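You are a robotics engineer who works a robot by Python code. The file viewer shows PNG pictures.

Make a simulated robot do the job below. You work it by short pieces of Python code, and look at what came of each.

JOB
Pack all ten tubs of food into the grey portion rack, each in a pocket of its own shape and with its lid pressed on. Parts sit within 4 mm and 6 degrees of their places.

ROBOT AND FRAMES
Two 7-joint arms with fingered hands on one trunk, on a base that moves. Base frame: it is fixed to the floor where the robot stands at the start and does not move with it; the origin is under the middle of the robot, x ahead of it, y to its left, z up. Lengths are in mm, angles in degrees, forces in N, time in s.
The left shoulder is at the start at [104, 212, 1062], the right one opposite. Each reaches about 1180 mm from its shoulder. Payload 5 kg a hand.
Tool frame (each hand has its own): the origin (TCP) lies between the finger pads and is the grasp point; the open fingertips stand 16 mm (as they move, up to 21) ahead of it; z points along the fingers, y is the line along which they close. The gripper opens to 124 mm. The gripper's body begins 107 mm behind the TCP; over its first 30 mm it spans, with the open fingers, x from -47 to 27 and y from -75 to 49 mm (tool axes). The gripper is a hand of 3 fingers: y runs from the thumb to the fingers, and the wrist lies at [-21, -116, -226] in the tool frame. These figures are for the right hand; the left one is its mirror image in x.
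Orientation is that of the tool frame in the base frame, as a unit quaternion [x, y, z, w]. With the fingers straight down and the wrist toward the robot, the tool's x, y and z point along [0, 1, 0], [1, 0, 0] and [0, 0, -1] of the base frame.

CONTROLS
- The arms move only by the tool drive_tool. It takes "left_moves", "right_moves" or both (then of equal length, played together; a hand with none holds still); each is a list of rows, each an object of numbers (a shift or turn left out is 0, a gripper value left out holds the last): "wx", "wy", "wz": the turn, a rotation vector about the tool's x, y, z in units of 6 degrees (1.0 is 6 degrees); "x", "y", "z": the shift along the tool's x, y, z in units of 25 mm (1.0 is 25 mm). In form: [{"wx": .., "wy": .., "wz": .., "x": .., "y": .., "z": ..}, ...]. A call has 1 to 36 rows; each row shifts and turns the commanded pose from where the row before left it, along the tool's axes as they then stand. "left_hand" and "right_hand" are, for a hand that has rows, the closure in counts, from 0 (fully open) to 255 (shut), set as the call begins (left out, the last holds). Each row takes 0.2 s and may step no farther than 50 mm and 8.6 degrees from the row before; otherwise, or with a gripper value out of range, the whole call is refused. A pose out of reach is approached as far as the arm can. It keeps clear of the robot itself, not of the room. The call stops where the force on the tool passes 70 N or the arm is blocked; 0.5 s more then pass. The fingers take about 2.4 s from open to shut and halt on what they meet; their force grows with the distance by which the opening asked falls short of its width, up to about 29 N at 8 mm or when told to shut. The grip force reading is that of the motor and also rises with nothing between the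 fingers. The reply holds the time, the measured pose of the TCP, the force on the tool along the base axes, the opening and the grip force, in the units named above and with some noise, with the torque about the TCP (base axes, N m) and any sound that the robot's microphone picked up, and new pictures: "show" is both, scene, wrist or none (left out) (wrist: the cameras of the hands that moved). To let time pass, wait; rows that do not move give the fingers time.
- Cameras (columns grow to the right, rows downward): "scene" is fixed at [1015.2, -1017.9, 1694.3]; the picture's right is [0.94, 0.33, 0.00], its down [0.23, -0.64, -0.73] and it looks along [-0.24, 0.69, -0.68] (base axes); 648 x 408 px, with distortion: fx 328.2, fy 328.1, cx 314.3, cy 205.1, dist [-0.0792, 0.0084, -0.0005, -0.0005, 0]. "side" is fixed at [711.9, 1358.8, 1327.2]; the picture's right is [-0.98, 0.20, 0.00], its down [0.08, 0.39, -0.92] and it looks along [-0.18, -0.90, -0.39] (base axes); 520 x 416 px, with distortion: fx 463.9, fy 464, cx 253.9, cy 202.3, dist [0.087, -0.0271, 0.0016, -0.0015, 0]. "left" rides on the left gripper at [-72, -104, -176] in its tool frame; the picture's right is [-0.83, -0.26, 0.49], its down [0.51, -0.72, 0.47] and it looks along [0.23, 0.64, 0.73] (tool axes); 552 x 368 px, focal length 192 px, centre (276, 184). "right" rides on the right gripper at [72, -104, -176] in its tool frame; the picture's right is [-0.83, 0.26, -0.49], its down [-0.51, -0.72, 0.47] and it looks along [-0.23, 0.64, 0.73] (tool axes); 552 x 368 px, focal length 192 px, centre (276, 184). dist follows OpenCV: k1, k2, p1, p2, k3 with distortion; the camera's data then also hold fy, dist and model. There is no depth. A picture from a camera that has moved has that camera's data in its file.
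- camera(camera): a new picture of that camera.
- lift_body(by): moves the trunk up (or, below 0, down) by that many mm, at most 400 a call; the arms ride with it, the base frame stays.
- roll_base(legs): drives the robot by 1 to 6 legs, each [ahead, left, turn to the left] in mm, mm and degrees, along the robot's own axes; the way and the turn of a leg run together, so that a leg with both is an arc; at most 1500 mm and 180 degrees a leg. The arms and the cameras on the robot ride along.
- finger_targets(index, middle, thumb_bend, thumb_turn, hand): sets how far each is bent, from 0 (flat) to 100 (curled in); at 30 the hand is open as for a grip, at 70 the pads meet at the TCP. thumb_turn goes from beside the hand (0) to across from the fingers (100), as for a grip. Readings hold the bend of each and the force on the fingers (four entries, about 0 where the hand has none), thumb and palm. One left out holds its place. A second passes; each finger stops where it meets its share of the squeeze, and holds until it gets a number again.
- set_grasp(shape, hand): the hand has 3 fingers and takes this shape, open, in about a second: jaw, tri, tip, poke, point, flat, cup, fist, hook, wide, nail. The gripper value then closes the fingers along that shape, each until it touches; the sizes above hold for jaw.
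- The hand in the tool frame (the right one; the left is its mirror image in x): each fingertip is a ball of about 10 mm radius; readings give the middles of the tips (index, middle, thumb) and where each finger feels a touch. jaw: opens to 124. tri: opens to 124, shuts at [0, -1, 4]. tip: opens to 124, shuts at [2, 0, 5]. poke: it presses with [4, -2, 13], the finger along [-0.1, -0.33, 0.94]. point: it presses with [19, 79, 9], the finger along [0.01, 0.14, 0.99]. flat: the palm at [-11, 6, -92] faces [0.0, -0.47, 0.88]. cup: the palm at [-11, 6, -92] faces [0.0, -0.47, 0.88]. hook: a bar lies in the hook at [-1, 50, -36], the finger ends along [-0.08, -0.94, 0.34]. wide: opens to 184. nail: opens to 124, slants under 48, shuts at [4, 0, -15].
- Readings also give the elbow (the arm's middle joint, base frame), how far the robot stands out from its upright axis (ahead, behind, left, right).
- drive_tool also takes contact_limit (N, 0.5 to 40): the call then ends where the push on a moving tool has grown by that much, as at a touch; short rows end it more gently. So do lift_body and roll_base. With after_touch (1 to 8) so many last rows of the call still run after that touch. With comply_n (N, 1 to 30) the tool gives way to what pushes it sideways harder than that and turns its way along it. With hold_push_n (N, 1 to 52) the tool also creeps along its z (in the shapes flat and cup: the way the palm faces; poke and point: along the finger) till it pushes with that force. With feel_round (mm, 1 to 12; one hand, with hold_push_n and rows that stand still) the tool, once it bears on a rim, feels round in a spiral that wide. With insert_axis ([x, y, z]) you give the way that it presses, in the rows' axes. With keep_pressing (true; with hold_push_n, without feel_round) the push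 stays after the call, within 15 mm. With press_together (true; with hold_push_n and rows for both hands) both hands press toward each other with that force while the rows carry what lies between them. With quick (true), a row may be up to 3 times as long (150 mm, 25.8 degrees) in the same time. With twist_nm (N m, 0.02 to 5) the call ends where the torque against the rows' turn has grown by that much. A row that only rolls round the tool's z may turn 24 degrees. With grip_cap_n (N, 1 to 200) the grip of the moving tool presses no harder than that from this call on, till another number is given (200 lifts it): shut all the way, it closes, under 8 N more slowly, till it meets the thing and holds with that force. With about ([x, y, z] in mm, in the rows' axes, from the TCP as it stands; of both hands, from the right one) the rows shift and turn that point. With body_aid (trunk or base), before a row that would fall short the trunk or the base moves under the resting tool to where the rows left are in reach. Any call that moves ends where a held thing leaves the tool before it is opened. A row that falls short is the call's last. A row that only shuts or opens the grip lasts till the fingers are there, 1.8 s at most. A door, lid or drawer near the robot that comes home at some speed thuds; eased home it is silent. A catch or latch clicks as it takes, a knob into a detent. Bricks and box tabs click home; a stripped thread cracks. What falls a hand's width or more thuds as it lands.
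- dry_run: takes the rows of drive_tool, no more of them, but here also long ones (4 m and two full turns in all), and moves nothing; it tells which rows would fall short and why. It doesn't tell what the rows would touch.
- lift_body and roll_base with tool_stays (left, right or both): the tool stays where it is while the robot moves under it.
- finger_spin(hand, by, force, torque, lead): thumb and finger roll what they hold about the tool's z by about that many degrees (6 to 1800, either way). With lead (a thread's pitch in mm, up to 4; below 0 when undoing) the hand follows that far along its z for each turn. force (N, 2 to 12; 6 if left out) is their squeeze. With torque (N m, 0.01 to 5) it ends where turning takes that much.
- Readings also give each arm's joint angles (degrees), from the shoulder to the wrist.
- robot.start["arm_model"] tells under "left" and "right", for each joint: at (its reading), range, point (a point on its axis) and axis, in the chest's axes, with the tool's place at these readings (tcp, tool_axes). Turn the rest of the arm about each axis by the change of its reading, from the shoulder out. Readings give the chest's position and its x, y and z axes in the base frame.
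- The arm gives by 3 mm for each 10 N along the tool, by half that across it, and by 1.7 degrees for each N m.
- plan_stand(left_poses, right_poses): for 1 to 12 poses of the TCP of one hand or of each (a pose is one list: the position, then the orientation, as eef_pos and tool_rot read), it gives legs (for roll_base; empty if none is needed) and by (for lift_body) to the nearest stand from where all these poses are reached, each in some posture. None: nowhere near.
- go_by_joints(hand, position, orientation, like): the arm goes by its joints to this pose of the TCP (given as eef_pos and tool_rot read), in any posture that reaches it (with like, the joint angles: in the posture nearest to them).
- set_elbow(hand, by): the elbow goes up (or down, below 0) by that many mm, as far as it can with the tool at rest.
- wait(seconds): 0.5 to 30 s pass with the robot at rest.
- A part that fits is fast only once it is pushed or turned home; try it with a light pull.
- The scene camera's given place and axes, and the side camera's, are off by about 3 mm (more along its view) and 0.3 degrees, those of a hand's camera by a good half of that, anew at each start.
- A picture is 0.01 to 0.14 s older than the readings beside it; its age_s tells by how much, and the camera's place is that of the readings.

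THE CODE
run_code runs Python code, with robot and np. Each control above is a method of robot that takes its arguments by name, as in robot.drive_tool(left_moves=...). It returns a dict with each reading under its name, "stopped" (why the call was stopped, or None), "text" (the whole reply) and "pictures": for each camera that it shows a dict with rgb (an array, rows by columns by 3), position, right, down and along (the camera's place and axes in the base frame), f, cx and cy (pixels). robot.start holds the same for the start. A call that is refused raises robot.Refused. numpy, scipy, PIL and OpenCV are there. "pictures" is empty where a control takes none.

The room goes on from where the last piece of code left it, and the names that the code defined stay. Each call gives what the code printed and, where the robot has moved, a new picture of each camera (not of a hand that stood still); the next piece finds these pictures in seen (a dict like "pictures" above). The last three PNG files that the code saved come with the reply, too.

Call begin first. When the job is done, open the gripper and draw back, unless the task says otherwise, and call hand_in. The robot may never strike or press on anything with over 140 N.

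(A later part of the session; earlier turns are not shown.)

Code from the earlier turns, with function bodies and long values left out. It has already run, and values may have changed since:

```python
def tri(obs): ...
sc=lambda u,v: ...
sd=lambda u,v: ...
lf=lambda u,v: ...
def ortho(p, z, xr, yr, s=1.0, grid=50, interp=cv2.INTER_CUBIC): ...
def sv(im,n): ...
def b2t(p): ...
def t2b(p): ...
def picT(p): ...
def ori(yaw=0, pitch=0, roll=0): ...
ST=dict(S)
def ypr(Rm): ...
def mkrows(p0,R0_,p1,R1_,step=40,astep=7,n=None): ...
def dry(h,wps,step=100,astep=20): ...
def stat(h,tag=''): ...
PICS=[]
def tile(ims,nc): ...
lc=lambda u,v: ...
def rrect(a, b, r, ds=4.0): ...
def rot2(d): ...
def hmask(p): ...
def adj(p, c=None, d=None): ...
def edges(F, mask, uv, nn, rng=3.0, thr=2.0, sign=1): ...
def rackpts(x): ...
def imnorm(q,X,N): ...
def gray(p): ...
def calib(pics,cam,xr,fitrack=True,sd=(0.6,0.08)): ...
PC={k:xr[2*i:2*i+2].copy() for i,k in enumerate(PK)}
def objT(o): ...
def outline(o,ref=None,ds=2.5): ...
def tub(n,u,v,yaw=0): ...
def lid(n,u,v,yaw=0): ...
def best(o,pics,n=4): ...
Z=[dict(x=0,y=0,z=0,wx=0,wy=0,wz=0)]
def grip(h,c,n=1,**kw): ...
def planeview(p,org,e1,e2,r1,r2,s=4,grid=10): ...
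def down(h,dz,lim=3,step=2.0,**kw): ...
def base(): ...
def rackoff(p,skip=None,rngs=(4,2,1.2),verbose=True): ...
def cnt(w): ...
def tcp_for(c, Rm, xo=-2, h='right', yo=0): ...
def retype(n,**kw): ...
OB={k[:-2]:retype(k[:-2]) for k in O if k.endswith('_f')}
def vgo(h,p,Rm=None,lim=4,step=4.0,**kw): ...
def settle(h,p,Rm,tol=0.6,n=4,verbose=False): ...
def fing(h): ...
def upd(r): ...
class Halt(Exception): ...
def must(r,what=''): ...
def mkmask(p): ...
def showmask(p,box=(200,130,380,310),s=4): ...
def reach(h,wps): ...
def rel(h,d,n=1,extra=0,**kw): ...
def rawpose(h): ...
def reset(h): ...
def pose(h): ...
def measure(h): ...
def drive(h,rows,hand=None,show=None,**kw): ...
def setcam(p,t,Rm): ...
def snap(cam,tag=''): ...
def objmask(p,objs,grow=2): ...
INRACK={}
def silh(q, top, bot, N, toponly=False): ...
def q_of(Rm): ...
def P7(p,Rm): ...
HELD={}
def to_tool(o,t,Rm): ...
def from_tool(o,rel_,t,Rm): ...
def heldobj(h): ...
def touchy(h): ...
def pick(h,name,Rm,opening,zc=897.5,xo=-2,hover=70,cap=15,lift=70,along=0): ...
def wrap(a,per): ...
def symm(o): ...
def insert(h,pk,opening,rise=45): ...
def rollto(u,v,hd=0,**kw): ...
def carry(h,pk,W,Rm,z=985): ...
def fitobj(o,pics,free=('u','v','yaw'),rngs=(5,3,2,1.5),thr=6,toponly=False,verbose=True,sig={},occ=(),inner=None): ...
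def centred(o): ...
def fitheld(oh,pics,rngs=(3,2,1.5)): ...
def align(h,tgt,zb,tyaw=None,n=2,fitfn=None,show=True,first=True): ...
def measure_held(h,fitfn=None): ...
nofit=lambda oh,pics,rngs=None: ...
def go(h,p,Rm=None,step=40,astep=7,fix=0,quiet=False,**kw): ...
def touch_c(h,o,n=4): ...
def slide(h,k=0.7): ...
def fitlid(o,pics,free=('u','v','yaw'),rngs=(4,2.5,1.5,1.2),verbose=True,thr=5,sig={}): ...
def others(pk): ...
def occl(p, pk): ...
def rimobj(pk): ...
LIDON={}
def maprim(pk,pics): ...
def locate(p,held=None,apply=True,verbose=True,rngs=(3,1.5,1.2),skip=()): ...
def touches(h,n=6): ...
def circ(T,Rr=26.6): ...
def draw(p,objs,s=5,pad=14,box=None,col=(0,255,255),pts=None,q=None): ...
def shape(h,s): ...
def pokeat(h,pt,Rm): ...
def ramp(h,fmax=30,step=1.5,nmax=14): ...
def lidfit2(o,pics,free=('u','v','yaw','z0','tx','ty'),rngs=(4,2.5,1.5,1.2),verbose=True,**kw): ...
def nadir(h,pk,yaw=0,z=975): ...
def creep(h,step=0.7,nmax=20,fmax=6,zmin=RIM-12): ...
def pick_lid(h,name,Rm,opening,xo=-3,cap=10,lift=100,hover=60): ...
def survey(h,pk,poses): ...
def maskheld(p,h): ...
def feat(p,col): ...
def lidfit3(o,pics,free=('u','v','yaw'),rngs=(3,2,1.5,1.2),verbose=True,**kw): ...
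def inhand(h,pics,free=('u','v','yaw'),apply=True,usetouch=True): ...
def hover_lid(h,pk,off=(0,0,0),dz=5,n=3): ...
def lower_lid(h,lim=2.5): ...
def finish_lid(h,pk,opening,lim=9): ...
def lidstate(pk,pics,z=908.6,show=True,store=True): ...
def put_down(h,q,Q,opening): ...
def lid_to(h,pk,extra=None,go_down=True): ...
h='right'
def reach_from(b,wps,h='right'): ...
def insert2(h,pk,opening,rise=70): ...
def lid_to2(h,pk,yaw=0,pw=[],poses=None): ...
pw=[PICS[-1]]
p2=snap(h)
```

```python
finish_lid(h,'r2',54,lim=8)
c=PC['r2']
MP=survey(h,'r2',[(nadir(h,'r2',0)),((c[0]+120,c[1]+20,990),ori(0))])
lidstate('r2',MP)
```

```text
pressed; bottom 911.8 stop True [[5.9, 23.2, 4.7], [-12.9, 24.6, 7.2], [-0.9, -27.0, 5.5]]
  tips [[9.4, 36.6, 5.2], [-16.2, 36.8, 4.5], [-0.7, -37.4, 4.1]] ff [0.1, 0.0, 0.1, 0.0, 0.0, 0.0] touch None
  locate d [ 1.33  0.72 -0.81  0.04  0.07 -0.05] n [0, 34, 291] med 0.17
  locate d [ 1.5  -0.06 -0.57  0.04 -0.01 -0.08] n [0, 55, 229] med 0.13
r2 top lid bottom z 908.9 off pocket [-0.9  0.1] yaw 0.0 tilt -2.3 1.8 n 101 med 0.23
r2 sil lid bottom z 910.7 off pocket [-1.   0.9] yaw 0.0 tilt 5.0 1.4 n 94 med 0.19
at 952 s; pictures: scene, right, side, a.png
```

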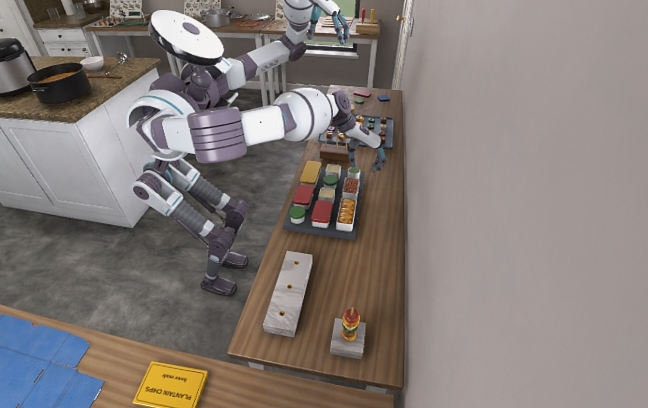

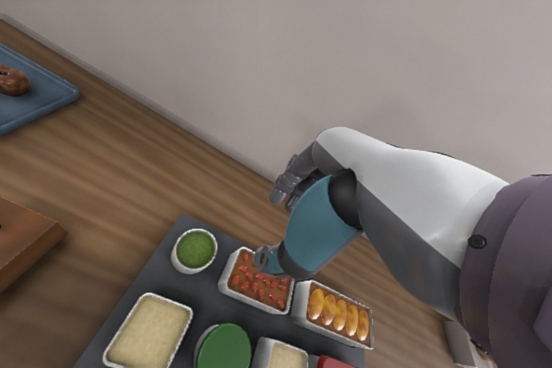

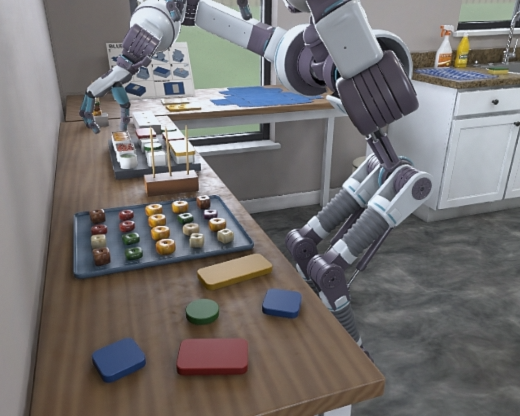

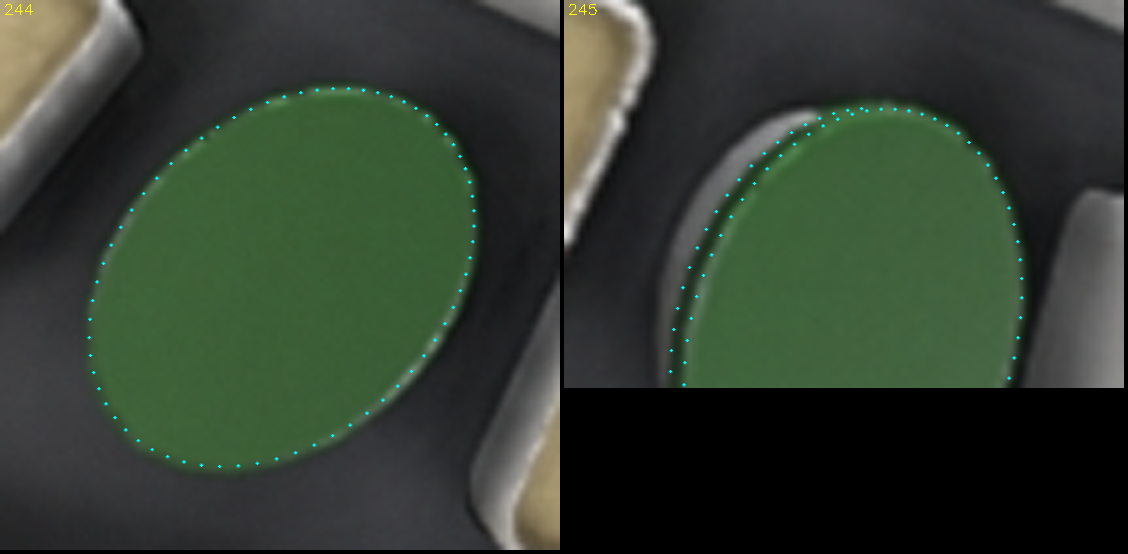

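```python
must(go(h,(790,-260,1140),ori(20)))
def tst(name,yaw,bs):
    o=OB[name]
    for b in bs:
        print(name,yaw,b,reach_from(b,[((o['u'],o['v'],1000),ori(yaw)),((o['u'],o['v'],873),ori(yaw))])[:90])
tst('Ls2',57,[(45,700),(45,800),(0,800),(70,850)])
tst('Ls1',18,[(70,800),(70,900),(90,850)])
tst('Ls1',108,[(70,800),(90,850)])
tst('Lr2',45,[(70,750),(70,850)])
tst('Lm3',71,[(70,800),(70,900)])
tst('Ll1',100,[(45,600),(45,700),(70,750)])
```

```text
right p [ 788.4 -256.3 1141.7] ypr [20.  -0.  -0.1] F [ 0.2 -0.   0.1] w 53.5 gf 0.1 stop None
Ls2 57 (45, 700) every row is in reach
Ls2 57 (45, 800) every row is in reach
Ls2 57 (0, 800) every row is in reach
Ls2 57 (70, 850) every row is in reach
Ls1 18 (70, 800) every row is in reach
Ls1 18 (70, 900) every row is in reach
Ls1 18 (90, 850) every row is in reach
Ls1 108 (70, 800) right hand would fall short: row 5 (row 5: joint 2 at its end (1 is at the shoulder); shor
Ls1 108 (90, 850) every row is in reach
Lr2 45 (70, 750) every row is in reach
Lr2 45 (70, 850) every row is in reach
Lm3 71 (70, 800) every row is in reach
Lm3 71 (70, 900) every row is in reach
Ll1 100 (45, 600) every row is in reach
Ll1 100 (45, 700) every row is in reach
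Ll1 100 (70, 750) every row is in reach
at 954 s; pictures: scene, right, side
```

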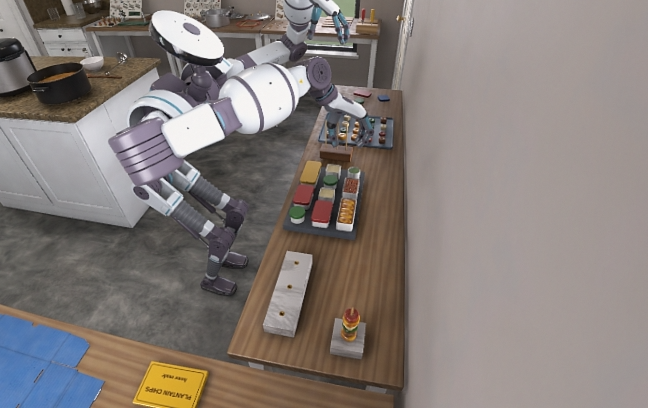

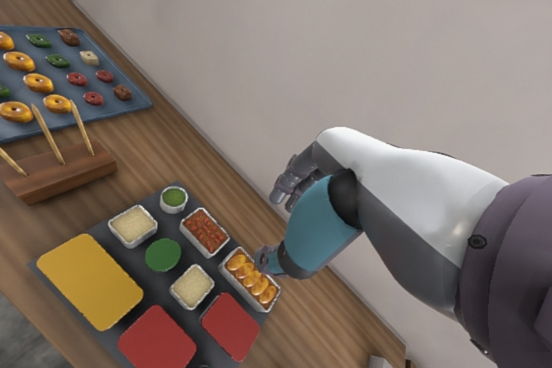

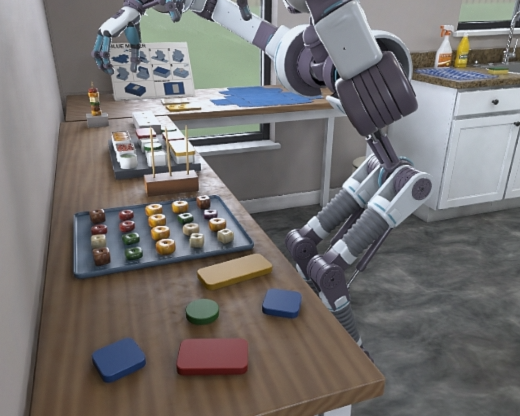

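```python
rollto(65,800)
print(pose(h)[0],b2t(ST['left_elbow']),pose('left')[0])
LP=[]
for q,Q in [((760,630,1030),ori(45)),((660,640,990),ori(57))]:
    reach(h,[(q,Q)]);must(go(h,q,Q,hand=cnt(76)));LP.append(snap(h))
OB['Ls2']=fitlid(OB['Ls2'],LP,rngs=(8,6,4,2.5,1.5,1.2))
sv(tile([draw(p,[OB['Ls2']],-600,30) for p in LP],2),'a.png')
```

```text
base [ 50.17 799.49   1.5 ] stop None
[ 777.56  647.46 1142.5 ] [ 377.5  1427.27 1180.3 ] [ 608.3  1144.13 1303.6 ]
 right p [ 757.5  629.9 1029. ] ypr [44.9 -0.2  0. ] F [0.  0.9 0.5] w 74.1 gf 0.1 stop None
 right p [661.6 640.7 989.8] ypr [57.   0.1  0.1] F [-0.1  0.   0.3] w 74.2 gf 0.1 stop None
  fit Ls2 {'u': 630.3, 'v': 650.1, 'yaw': 57.7} n 183 med px 0.20
at 965 s; pictures: scene, right, left, side, a.png
```

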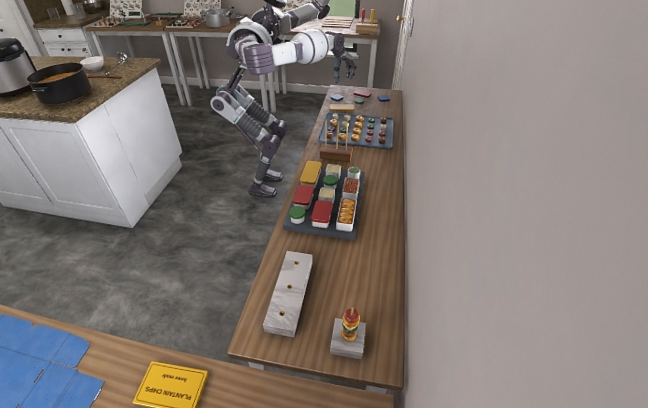

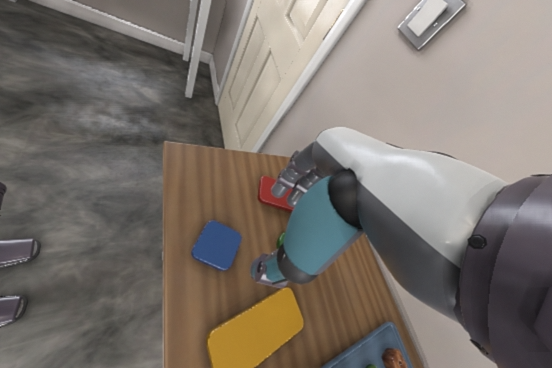

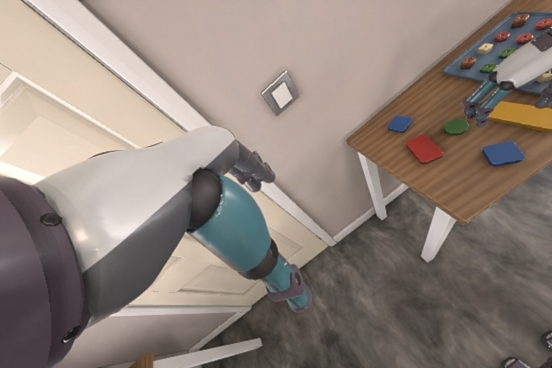

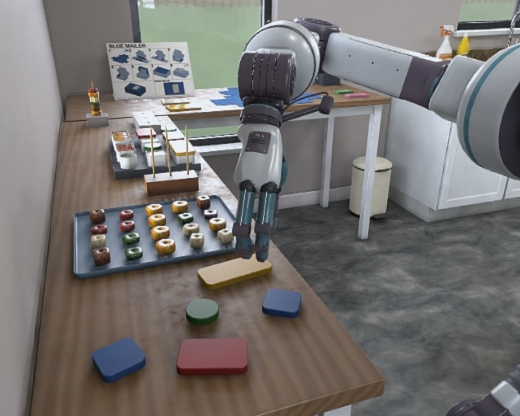

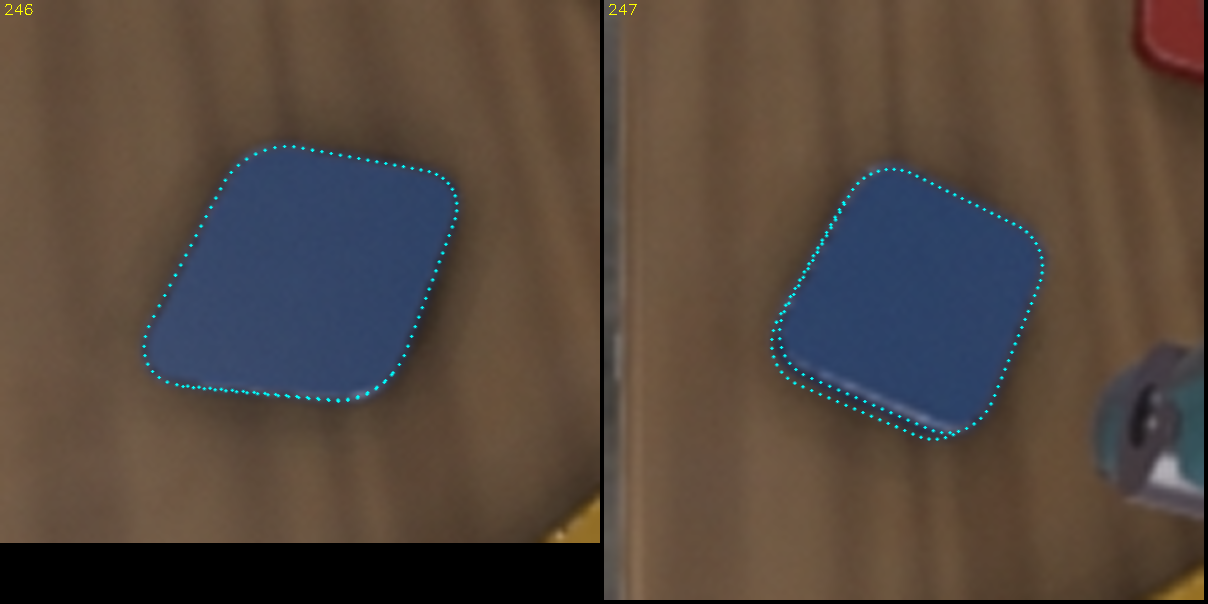

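```python
pick_lid(h,'Ls2',ori(OB['Ls2']['yaw']),76)
pw=[PICS[-1]];must(go(h,(720,600,990),ori(30),quiet=True));pw.append(snap(h))
m=inhand(h,pw)
```

```text
fit Ls2 {'u': 631.2, 'v': 651.0, 'yaw': 56.4} n 52 med px 0.17
 right p [631.2 655.2 876.9] ypr [57.6 -0.  -0. ] F [0.  0.  0.7] w 76.4 gf 0.1 stop stopped in row 20 (right hand): the force on the tool changed by as much as was asked; the commanded pose now lies on the row's line, as far along as the tool got
  tips [[8.6, 46.9, 4.9], [-15.7, 48.0, 4.8], [0.0, -49.3, 4.2]] ff [0.1, 0.3, 0.0, 0.0, 0.1, 0.0] touch [None, [-9.9, 47.3, 16.2], None]
  fit Ls2 {'u': 629.6, 'v': 653.6, 'yaw': 57.6} n 49 med px 0.20
  tips [[9.6, 34.0, 5.0], [-15.3, 35.3, 6.0], [-0.2, -41.0, 3.8]] ff [6.7, 3.3, 0.0, 0.1, 9.9, 0.0] touch [[9.1, 28.1, 5.5], [-16.2, 26.8, 5.2], [0.5, -32.9, 5.9]]
  touch centre,width (np.float64(-2.724999999999998), np.float64(60.35))
 right p [631.1 654.1 976.7] ypr [57.7  0.   0.1] F [-0.8  0.2 -0.5] w 52.5 gf 9.7 stop None
  tips [[9.2, 33.9, 4.5], [-15.0, 34.5, 4.8], [-0.2, -41.0, 3.8]] ff [6.3, 3.6, 0.0, 0.0, 9.7, 0.0] touch [[9.1, 27.2, 4.4], [-16.0, 27.4, 5.3], [0.4, -33.2, 4.5]]
  in hand, pic 250 [-1.34 -3.31 16.    0.86] n 34 med 0.11
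  in hand, pic 251 [-1.57 -3.37 16.01  0.7 ] n 33 med 0.13
  touches [[8.9, 27.4, 5.0], [-15.9, 27.0, 5.0], [0.7, -33.0, 5.1]]
  y vision -3.34 touch -2.89
at 980 s; pictures: scene, right, side, a.png
```

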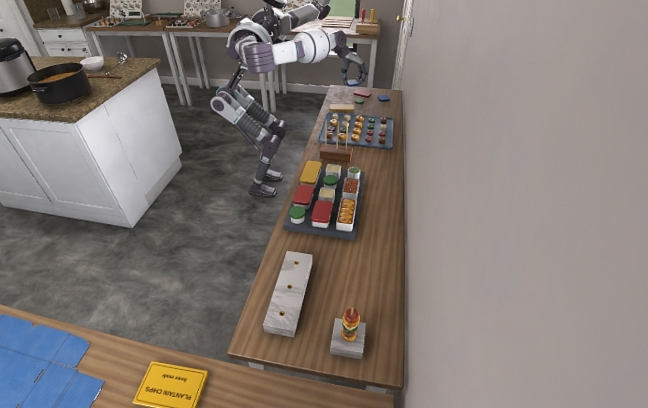

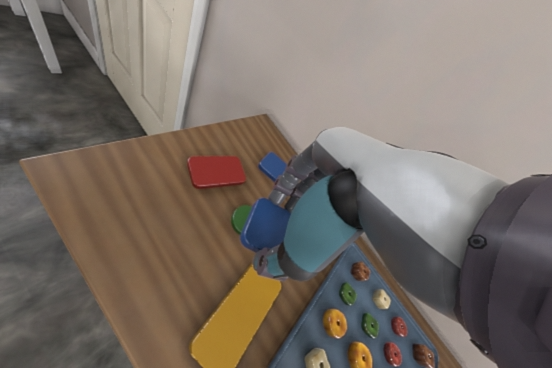

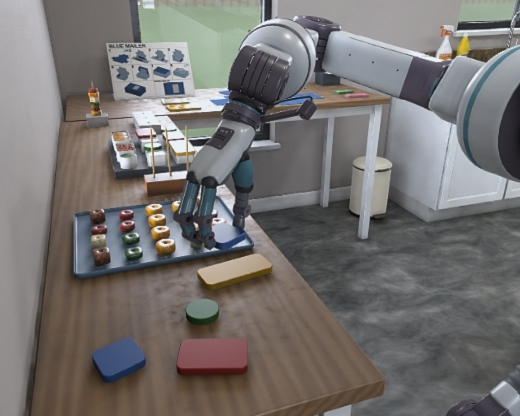

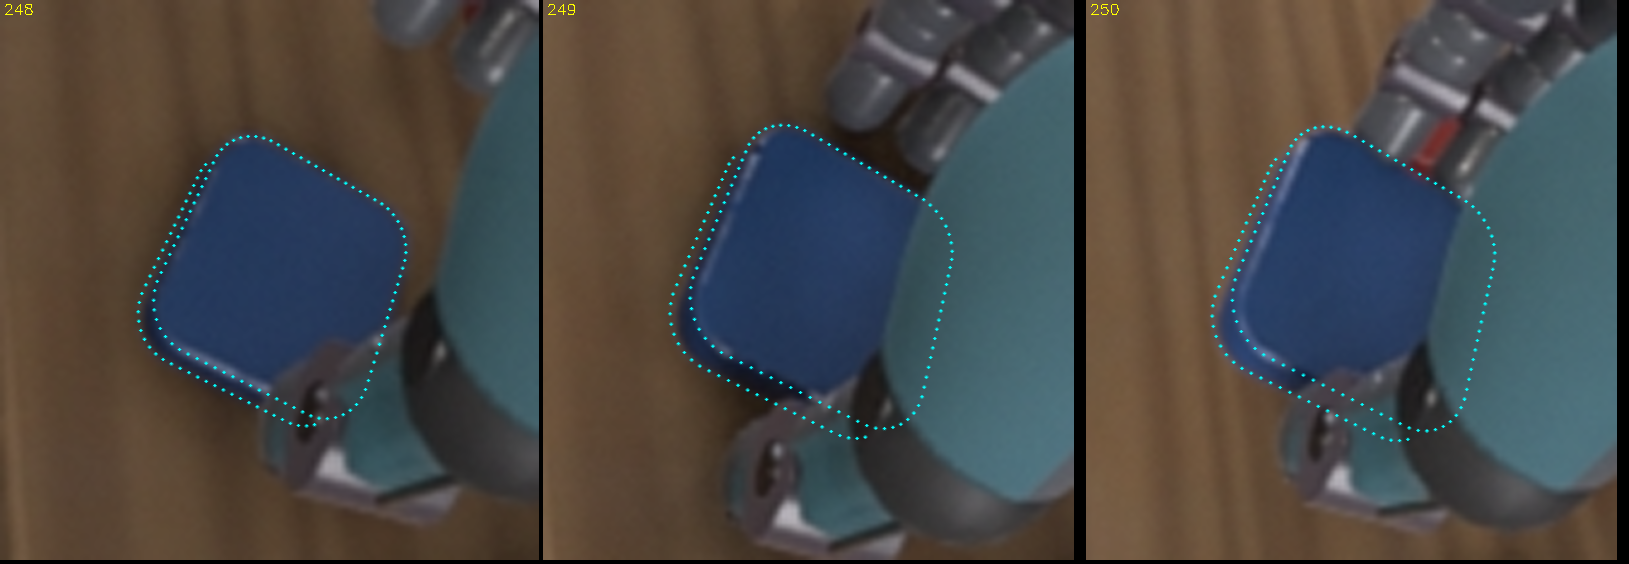

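```python
def back_to_rack(b=(55,-50)):
    bb=base();must(go(h,(bb[0]+765,bb[1]-250,1130),ori(10),quiet=True))
    rollto(*b);fing(h)
    must(go(h,(850,-300,1010),ori(0),quiet=True));p=snap(h);locate(p,held=heldobj(h) if h in HELD else None,rngs=(6,4,2.5,1.5,1.2))
back_to_rack()
lid_to2(h,'s2',0,pw)
```

```text
base [ 68.47 -52.07   1.1 ] stop None
  tips [[8.4, 33.5, 4.6], [-15.4, 34.7, 4.3], [-1.6, -40.7, 2.7]] ff [5.8, 4.3, 0.1, 0.0, 10.2, 0.0] touch [[8.1, 27.3, 4.9], [-15.8, 27.9, 3.7], [-0.9, -32.7, 4.1]]
  locate d [-0.07 -0.05 -0.37  0.14 -0.07 -0.05] n [0, 40, 317] med 0.14
  locate d [ 0.16  1.16 -0.57  0.02 -0.03 -0.28] n [0, 23, 232] med 0.15
  locate d [ 1.36 -2.01 -0.31 -0.11 -0.05  0.07] n [0, 22, 294] med 0.17
s2 off [-0.2 -1.2 -0.1] n 84 med 0.17
s2 off [-0.6 -1.3  0. ] n 65 med 0.09
s2 off [-0.4 -1.2  0.1] n 149 med 0.17
  in hand, pic 250 [-1.34 -3.31 16.    0.87] n 34 med 0.11
  in hand, pic 251 [-1.57 -3.37 16.    0.7 ] n 33 med 0.13
  in hand, pic 253 [-1.67 -3.25 16.    0.06] n 34 med 0.12
  in hand, pic 254 [-1.25 -2.97 16.   -0.83] n 34 med 0.19
  touches [[8.8, 27.0, 4.9], [-16.3, 27.1, 5.3], [-1.1, -32.9, 4.1]]
  y vision -3.28 touch -2.92
  locate d [-0.95  1.   -0.67  0.25 -0.01 -0.11] n [0, 54, 387] med 0.17
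  in hand [-1.5 -3.1  6.8] touch [-2.9 59.4] err [-0.8  1.9 -0.1]
  locate d [ 0.77  0.04 -0.59 -0.02 -0.03  0.15] n [0, 52, 384] med 0.17
  in hand [-1.5 -3.1  6.8] touch [-2.7 60.4] err [ 0.8 -0.2  0.2]
  locate d [ 0.78 -0.29 -0.3  -0.   -0.03  0.16] n [0, 52, 384] med 0.16
  in hand [-1.5 -3.1  6.8] touch [-3.2 60.6] err [ 0.8 -0.3  0.2]
  in hand, pic 257 [-2.47 -1.91 16.01 -5.97] n 24 med 0.24
  touches [[8.1, 27.1, 5.2], [-15.6, 27.0, 4.2], [-0.3, -33.0, 3.9]]
at 1001 s; pictures: scene, right, left, side, a.png
```

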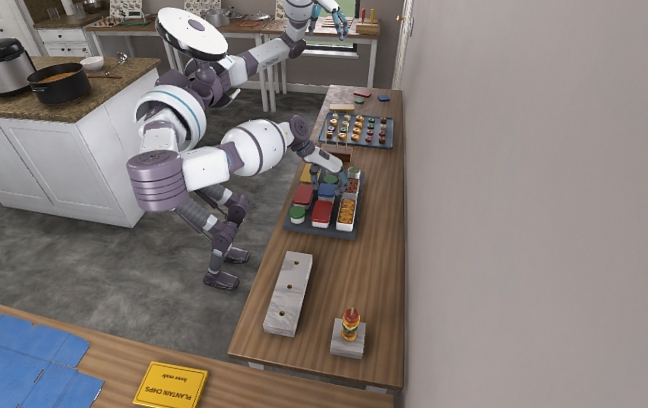

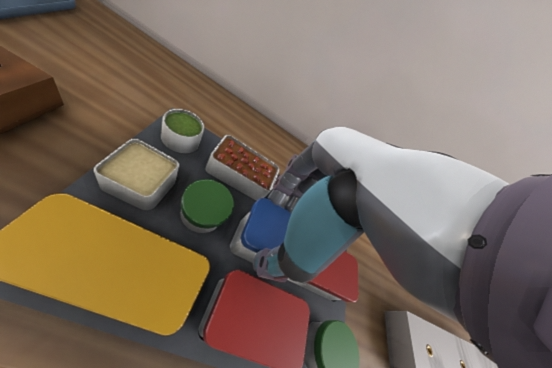

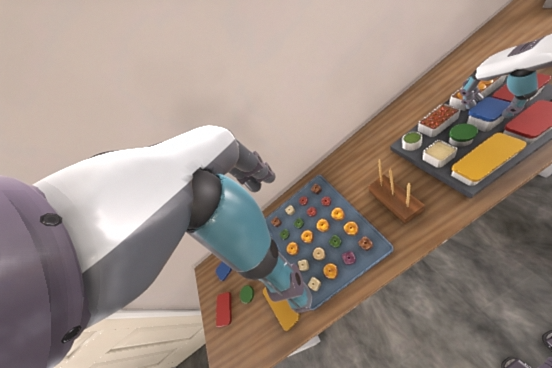

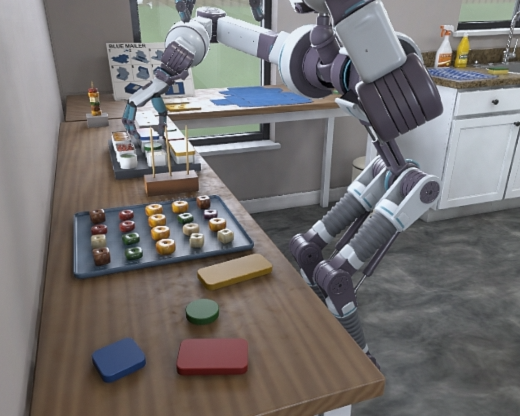

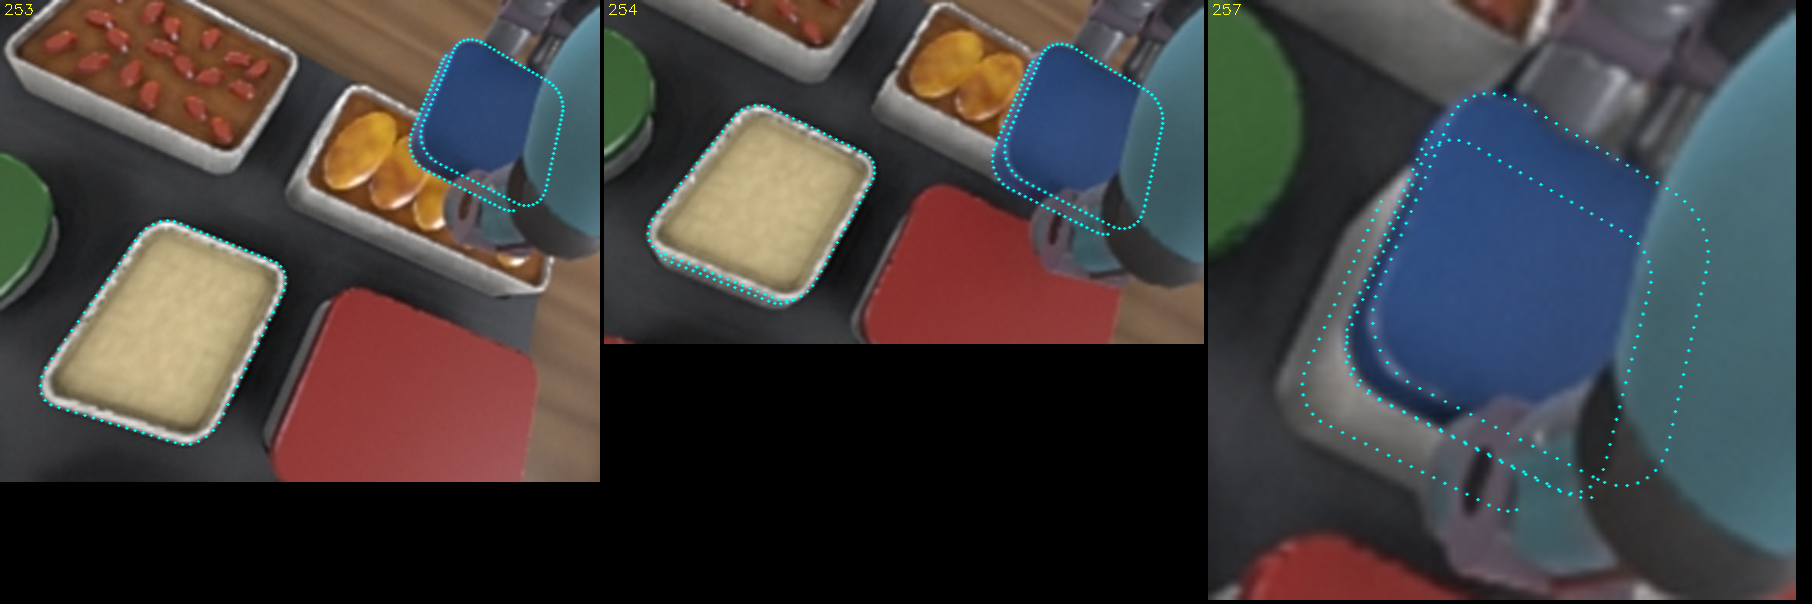

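```python
ST.pop('heard',None)
z=lower_lid(h);print('heard',ST.get('heard'));stat(h);fing(h)
p2=snap(h);sv(draw(p2,[heldobj(h)],-700,24),'a.png')
```

```text
>> heard: snap
  lid bottom 909.1 stop True F [ 0.9 -0.5  0.6] T [-0.05  0.04  0.02] [[9.0, 26.6, 5.2], [-14.9, 27.0, 3.7], [0.1, -32.8, 3.8]]
heard snap
 right p [ 729.9 -253.   925.1] ypr [ 0.2 -0.1 -0.1] F [ 0.9 -0.5  0.6] w 54.0 gf 10.7 stop stopped in row 22 (right hand): the force on the tool changed by as much as was asked; the commanded pose now lies on the row's line, as far along as the tool got
  tips [[7.9, 33.8, 4.9], [-15.1, 35.3, 3.8], [-0.1, -42.1, 3.1]] ff [6.7, 3.7, 0.0, 0.0, 10.6, 0.0] touch [[9.0, 26.6, 5.2], [-14.9, 27.0, 3.7], [0.1, -32.8, 3.8]]
at 1006 s; pictures: scene, right, side, a.png
```

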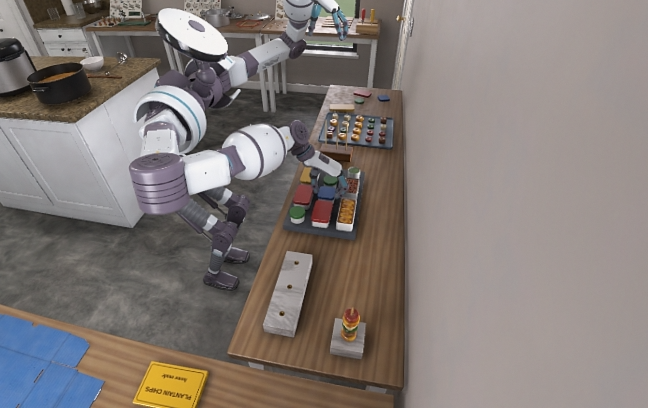

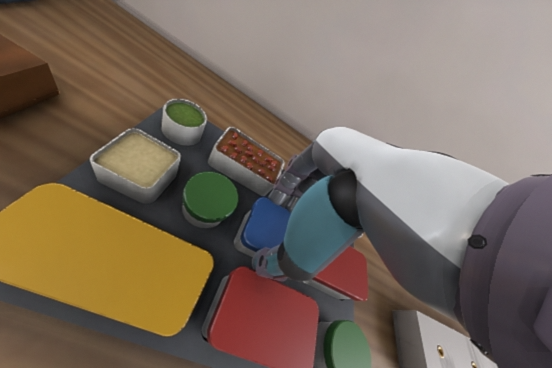

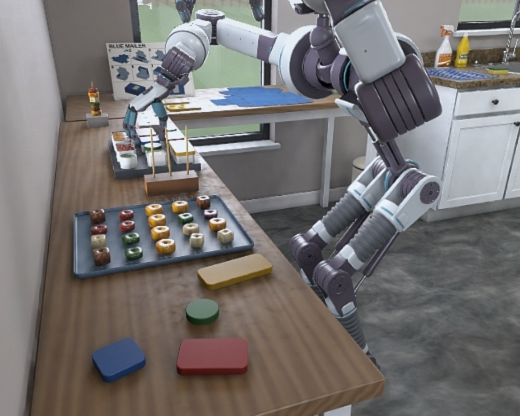

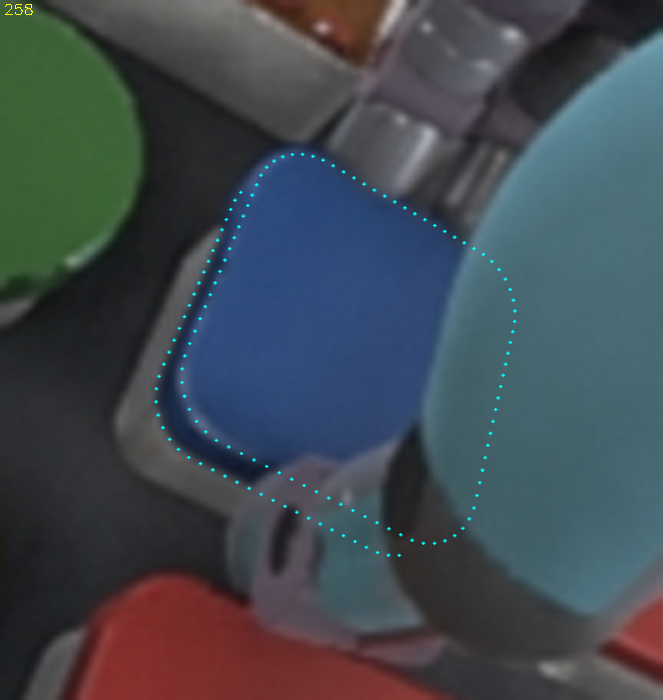

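```python
finish_lid(h,'s2',63,lim=8)
c=PC['s2']
MP=survey(h,'s2',[(nadir(h,'s2',0)),((c[0]+55,c[1]-85,975),ori(0))])
lidstate('s2',MP);import shutil;shutil.copy('a.png','b.png')
def to_left(b=(70,810)):
    bb=base();must(go(h,(bb[0]+730,bb[1]-200,1140),ori(20),quiet=True))
    rollto(*b)
to_left()
def look_lid(name,yaw,opening=76):
    o=OB[name];LP=[];Rm=ori(yaw)
    for d,z in(((-40,40),1020),((-10,10),985)):
        q=np.array([o['u'],o['v'],z])+Rm@[d[0],d[1],0]*np.array([1,1,0]);q[0]=min(q[0],o['u']+(5 if o['u']>860 else 60))
        reach(h,[(q,Rm)]);must(go(h,q,Rm,hand=cnt(opening),quiet=True));LP.append(snap(h))
    OB[name]=fitlid(o,LP,rngs=(8,6,4,2.5,1.5,1.2))
    sv(tile([draw(p,[OB[name]],-600,40) for p in LP],2),'a.png')
look_lid('Ls1',18)
```

```text
pressed; bottom 907.9 stop True [[8.1, 26.8, 3.9], [-15.2, 27.1, 3.7], [-0.7, -32.7, 4.1]]
  tips [[9.3, 39.0, 5.6], [-15.1, 39.0, 4.2], [-1.4, -44.3, 4.6]] ff [0.1, 0.1, 0.1, 0.0, 4.8, 0.1] touch [None, None, [-0.8, -55.3, 2.6]]
  locate d [ 0.95  0.04 -0.7   0.09 -0.17 -0.2 ] n [0, 21, 243] med 0.14
  locate d [ 0.11 -0.61 -0.08  0.14 -0.   -0.06] n [0, 20, 308] med 0.17
s2 top lid bottom z 908.9 off pocket [-1.1 -0.2] yaw 0.1 tilt 0.7 -1.6 n 184 med 0.21
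s2 sil lid bottom z 909.2 off pocket [-1.  -0.3] yaw 0.0 tilt 0.3 -1.1 n 188 med 0.25
base [ 61.63 783.69   2.2 ] stop None
  fit Ls1 {'u': 895.5, 'v': 697.1, 'yaw': 17.2} n 168 med px 0.34
at 1028 s; pictures: scene, right, left, side, b.png, a.png
```

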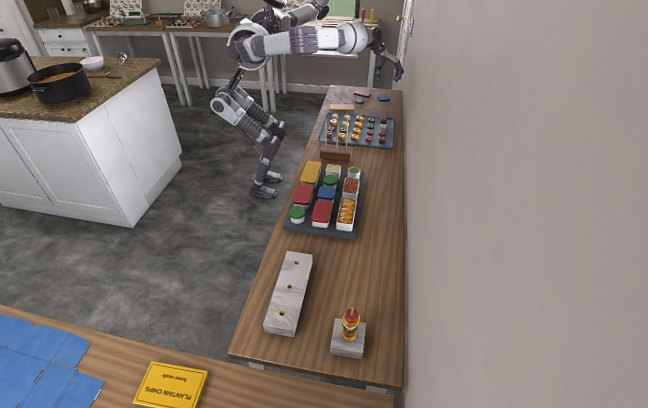

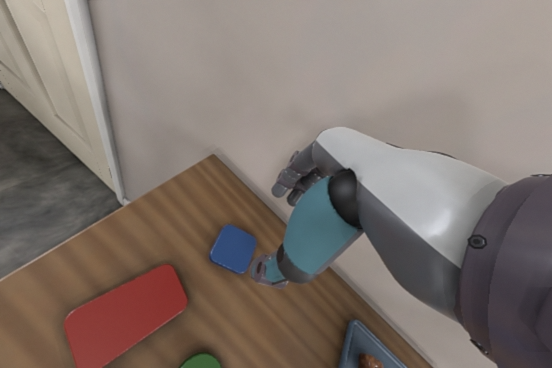

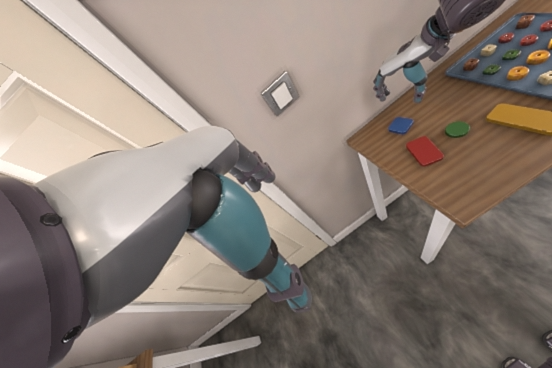

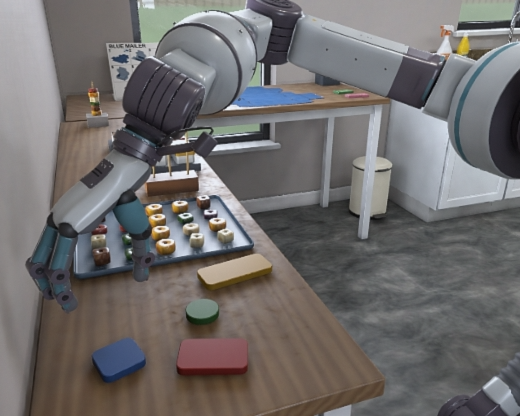

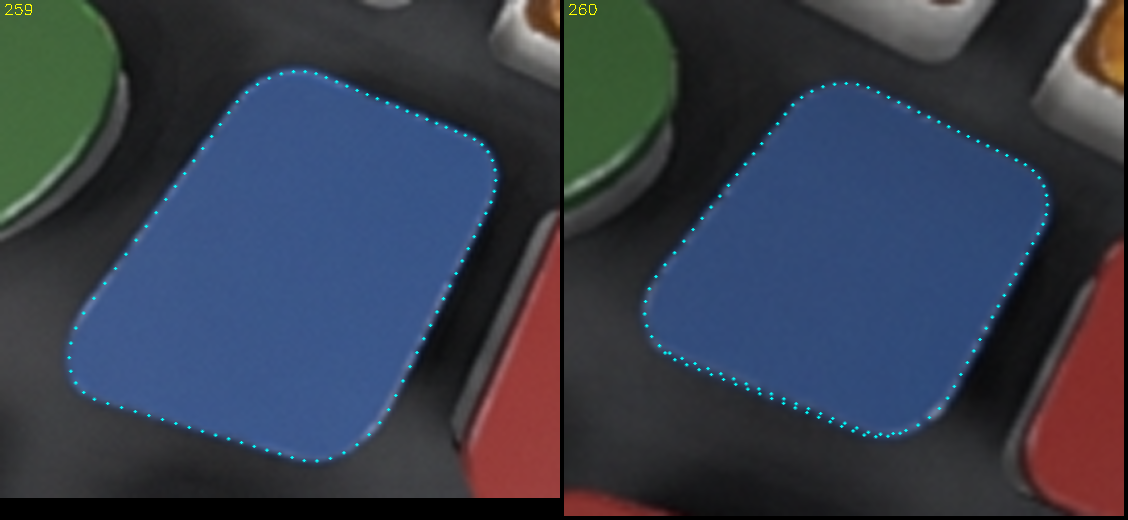

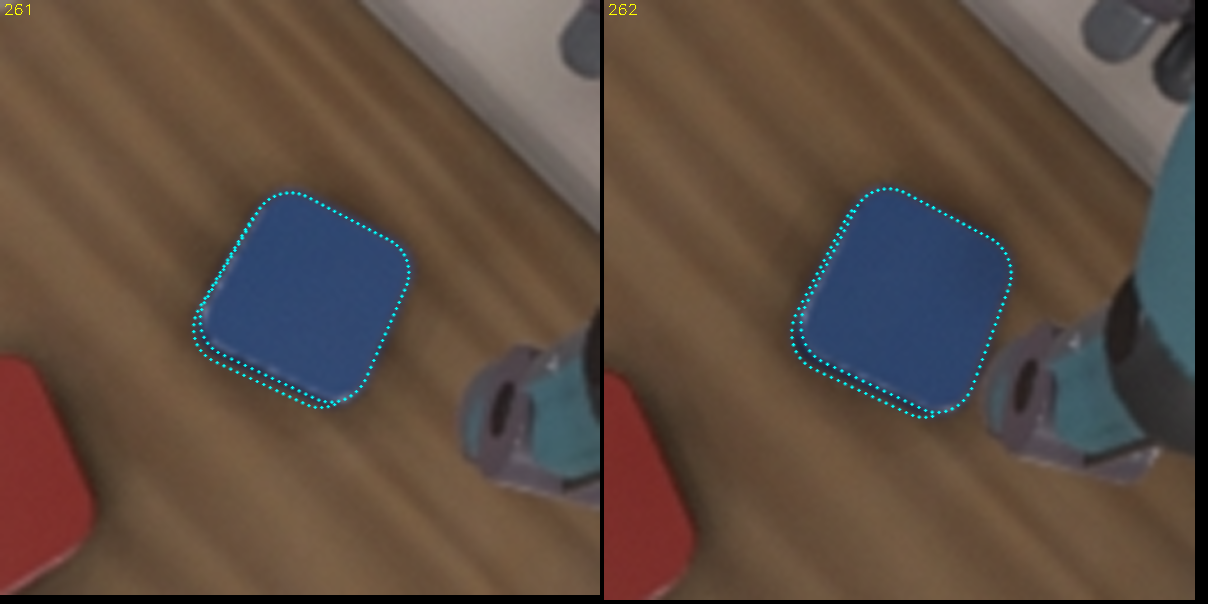

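```python
def finish_lid2(h,pk,opening,lim=8):
    r=vgo(h,pose(h)[0]+[0,0,-7],lim=lim,step=0.8);print('  pressed; bottom %.1f'%heldobj(h)['z0'],'stop',bool(r['stopped']),ST.get(h+'_touch'))
    o=heldobj(h);grip(h,cnt(opening),2);fing(h);HELD.pop(h)
    LIDON[pk]=dict(o,u=INRACK[pk]['u'],v=INRACK[pk]['v'],yaw=INRACK[pk]['yaw'],z0=908.6,h=12,tx=0,ty=0)
    for k in range(3):
        ff=ST[h+'_finger forces'];T=ST.get(h+'_touch');tips=ST[h+'_fingertips']
        if not T: break
        F=0
        for i,j in((0,0),(1,1),(2,4)):
            if T[i] is not None: F+=ff[j]*np.sign(tips[i][1]-T[i][1])
        if abs(F)<1.2: break
        t,Rm=pose(h);go(h,t+Rm@[0,0.7*np.sign(F),0],quiet=True);drive(h,Z);fing(h)
    must(vgo(h,pose(h)[0]+[0,0,18],lim=5,step=4));must(go(h,pose(h)[0]+[0,0,35],quiet=True))
pick_lid(h,'Ls1',ori(OB['Ls1']['yaw']),76)
pw=[PICS[-1]];must(go(h,(880,600,990),ori(20),quiet=True));pw.append(snap(h))
m=inhand(h,pw)
```

```text
fit Ls1 {'u': 895.4, 'v': 698.3, 'yaw': 16.2} n 54 med px 0.18
 right p [895.1 702.1 875.2] ypr [17.2 -0.   0. ] F [-0.5 -0.3 -0.1] w 76.1 gf 0.0 stop stopped in row 20 (right hand): the force on the tool changed by as much as was asked; the commanded pose now lies on the row's line, as far along as the tool got
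  tips [[9.2, 46.5, 5.1], [-15.4, 48.2, 5.1], [-0.3, -49.1, 4.4]] ff [0.0, 0.5, 0.1, 0.0, 0.0, 0.0] touch [None, [-9.9, 47.2, 16.0], None]
  fit Ls1 {'u': 895.3, 'v': 698.0, 'yaw': 15.3} n 37 med px 0.27
  tips [[9.2, 36.0, 5.5], [-16.2, 35.9, 4.8], [-0.3, -40.1, 3.7]] ff [6.7, 3.4, 0.0, 0.1, 9.8, 0.1] touch [[8.8, 28.5, 5.4], [-15.4, 29.2, 4.9], [0.0, -32.4, 2.7]]
  touch centre,width (np.float64(-1.7749999999999986), np.float64(61.25))
 right p [895.6 703.2 975.7] ypr [17.2  0.   0. ] F [0.4 0.2 0. ] w 54.0 gf 10.3 stop None
  tips [[9.7, 35.3, 5.9], [-16.2, 35.9, 4.8], [-0.3, -40.1, 3.7]] ff [6.4, 3.6, 0.0, 0.0, 10.0, 0.0] touch [[9.4, 27.8, 5.2], [-17.2, 27.9, 4.7], [0.4, -31.8, 4.5]]
  in hand, pic 265 [-6.56 -1.82 16.   -0.38] n 30 med 0.09
  in hand, pic 266 [-6.54 -1.9  16.   -0.3 ] n 30 med 0.09
  touches [[9.0, 27.9, 5.2], [-16.0, 28.3, 3.8], [0.2, -31.8, 4.0]]
  y vision -1.86 touch -1.82
at 1043 s; pictures: scene, right, side, a.png
```

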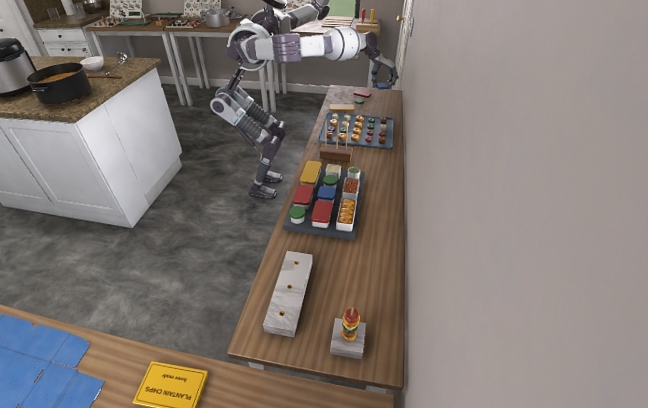

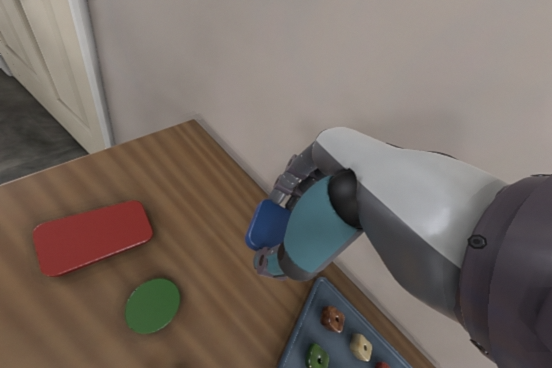

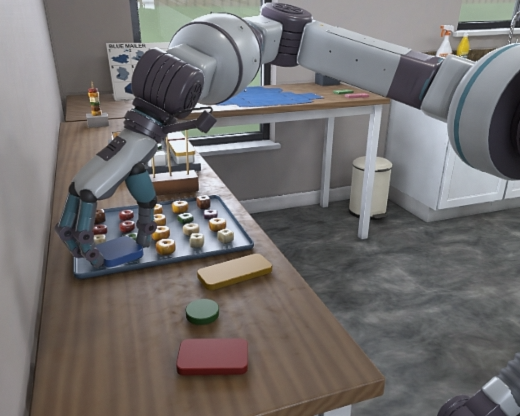

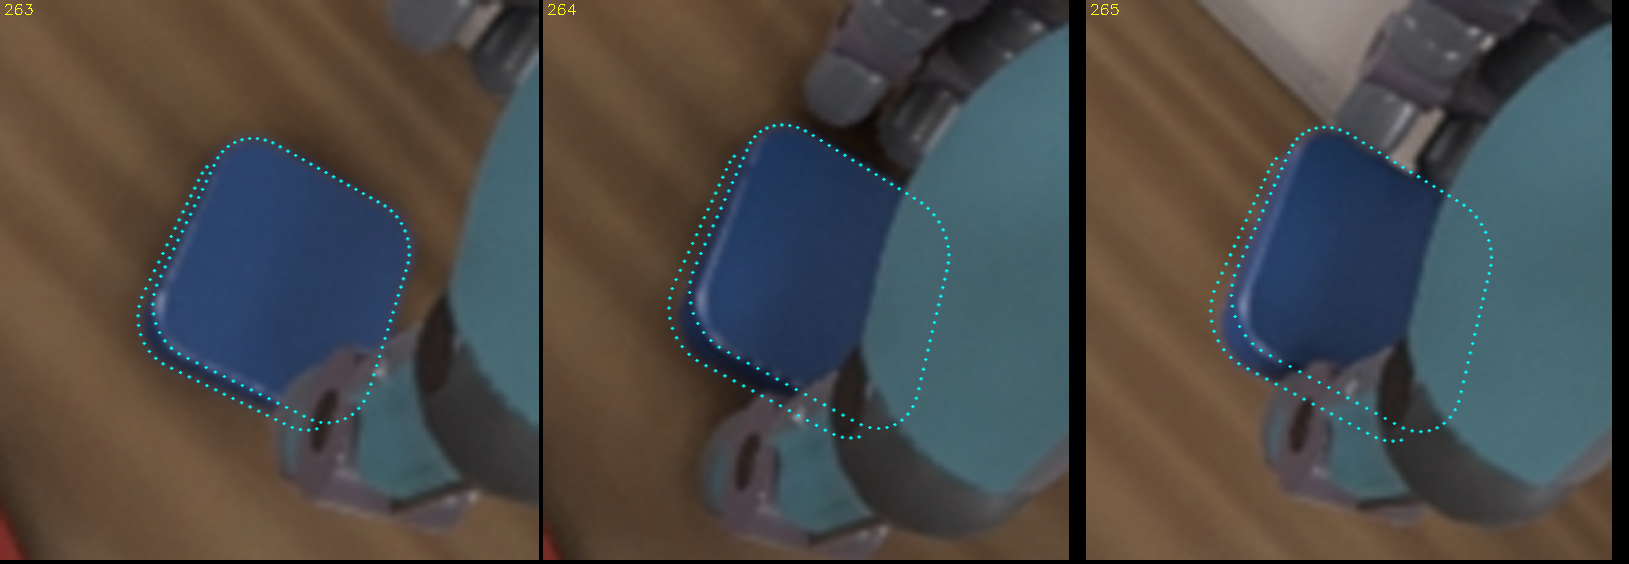

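```python
def back_to_rack(b=(55,-50),q=(850,-300,1010)):
    bb=base();must(go(h,(bb[0]+765,bb[1]-250,1130),ori(10),quiet=True))
    rollto(*b);fing(h)
    must(go(h,q,ori(0),quiet=True));p=snap(h);locate(p,held=heldobj(h) if h in HELD else None,rngs=(6,4,2.5,1.5,1.2))
back_to_rack((50,20),(830,-260,1020))
lid_to2(h,'s1',0,pw)
```

```text
base [56.38 10.75  0.7 ] stop None
  tips [[8.3, 34.7, 4.7], [-15.3, 36.0, 4.6], [1.4, -40.0, 3.8]] ff [5.8, 3.4, 0.1, 0.0, 9.2, 0.1] touch [[7.7, 28.1, 5.5], [-15.0, 28.6, 5.1], [0.1, -31.3, 4.0]]
  locate d [ 0.56  0.14 -0.68  0.13 -0.1   0.04] n [0, 35, 359] med 0.15
  locate d [ 1.32  0.9  -0.43  0.06 -0.06 -0.17] n [0, 53, 228] med 0.16
  locate d [-0.76 -0.23  0.07  0.09  0.01 -0.04] n [0, 59, 228] med 0.12
s1 off [-0.8 -0.1 -0. ] n 84 med 0.16
s1 off [-1.3 -0.3  0.1] n 65 med 0.09
s1 off [-0.9 -0.1  0.1] n 149 med 0.18
  in hand, pic 265 [-6.57 -1.82 16.   -0.38] n 30 med 0.09
  in hand, pic 266 [-6.54 -1.9  16.   -0.3 ] n 30 med 0.09
  in hand, pic 268 [-6.34 -1.71 16.   -0.45] n 29 med 0.11
  in hand, pic 269 [-7.05 -2.04 16.   -0.27] n 29 med 0.18
  touches [[9.0, 27.8, 5.1], [-15.9, 28.6, 3.8], [0.4, -32.1, 3.8]]
  y vision -1.86 touch -1.92
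  locate d [ 0.78  0.92 -1.23  0.03  0.09  0.22] n [0, 19, 142] med 0.16
  in hand [-6.5 -1.9  6.8] touch [-1.9 60. ] err [0.6 0.6 0.2]
  locate d [-0.04 -0.2  -0.76  0.02  0.08 -0.12] n [0, 18, 146] med 0.18
  in hand [-6.5 -1.9  6.8] touch [-2.4 59.7] err [-0.1 -0.6 -0.2]
  locate d [-0.02 -0.37 -0.86 -0.02  0.07 -0.15] n [0, 18, 146] med 0.18
  in hand [-6.5 -1.9  6.8] touch [-2.3 60. ] err [-0.1 -0.4 -0.1]
  in hand, pic 272 [-5.58 -2.26 16.   -0.33] n 31 med 0.09
  touches [[8.0, 28.1, 5.0], [-15.0, 27.8, 3.9], [1.1, -32.1, 4.0]]
at 1064 s; pictures: scene, right, left, side, a.png
```

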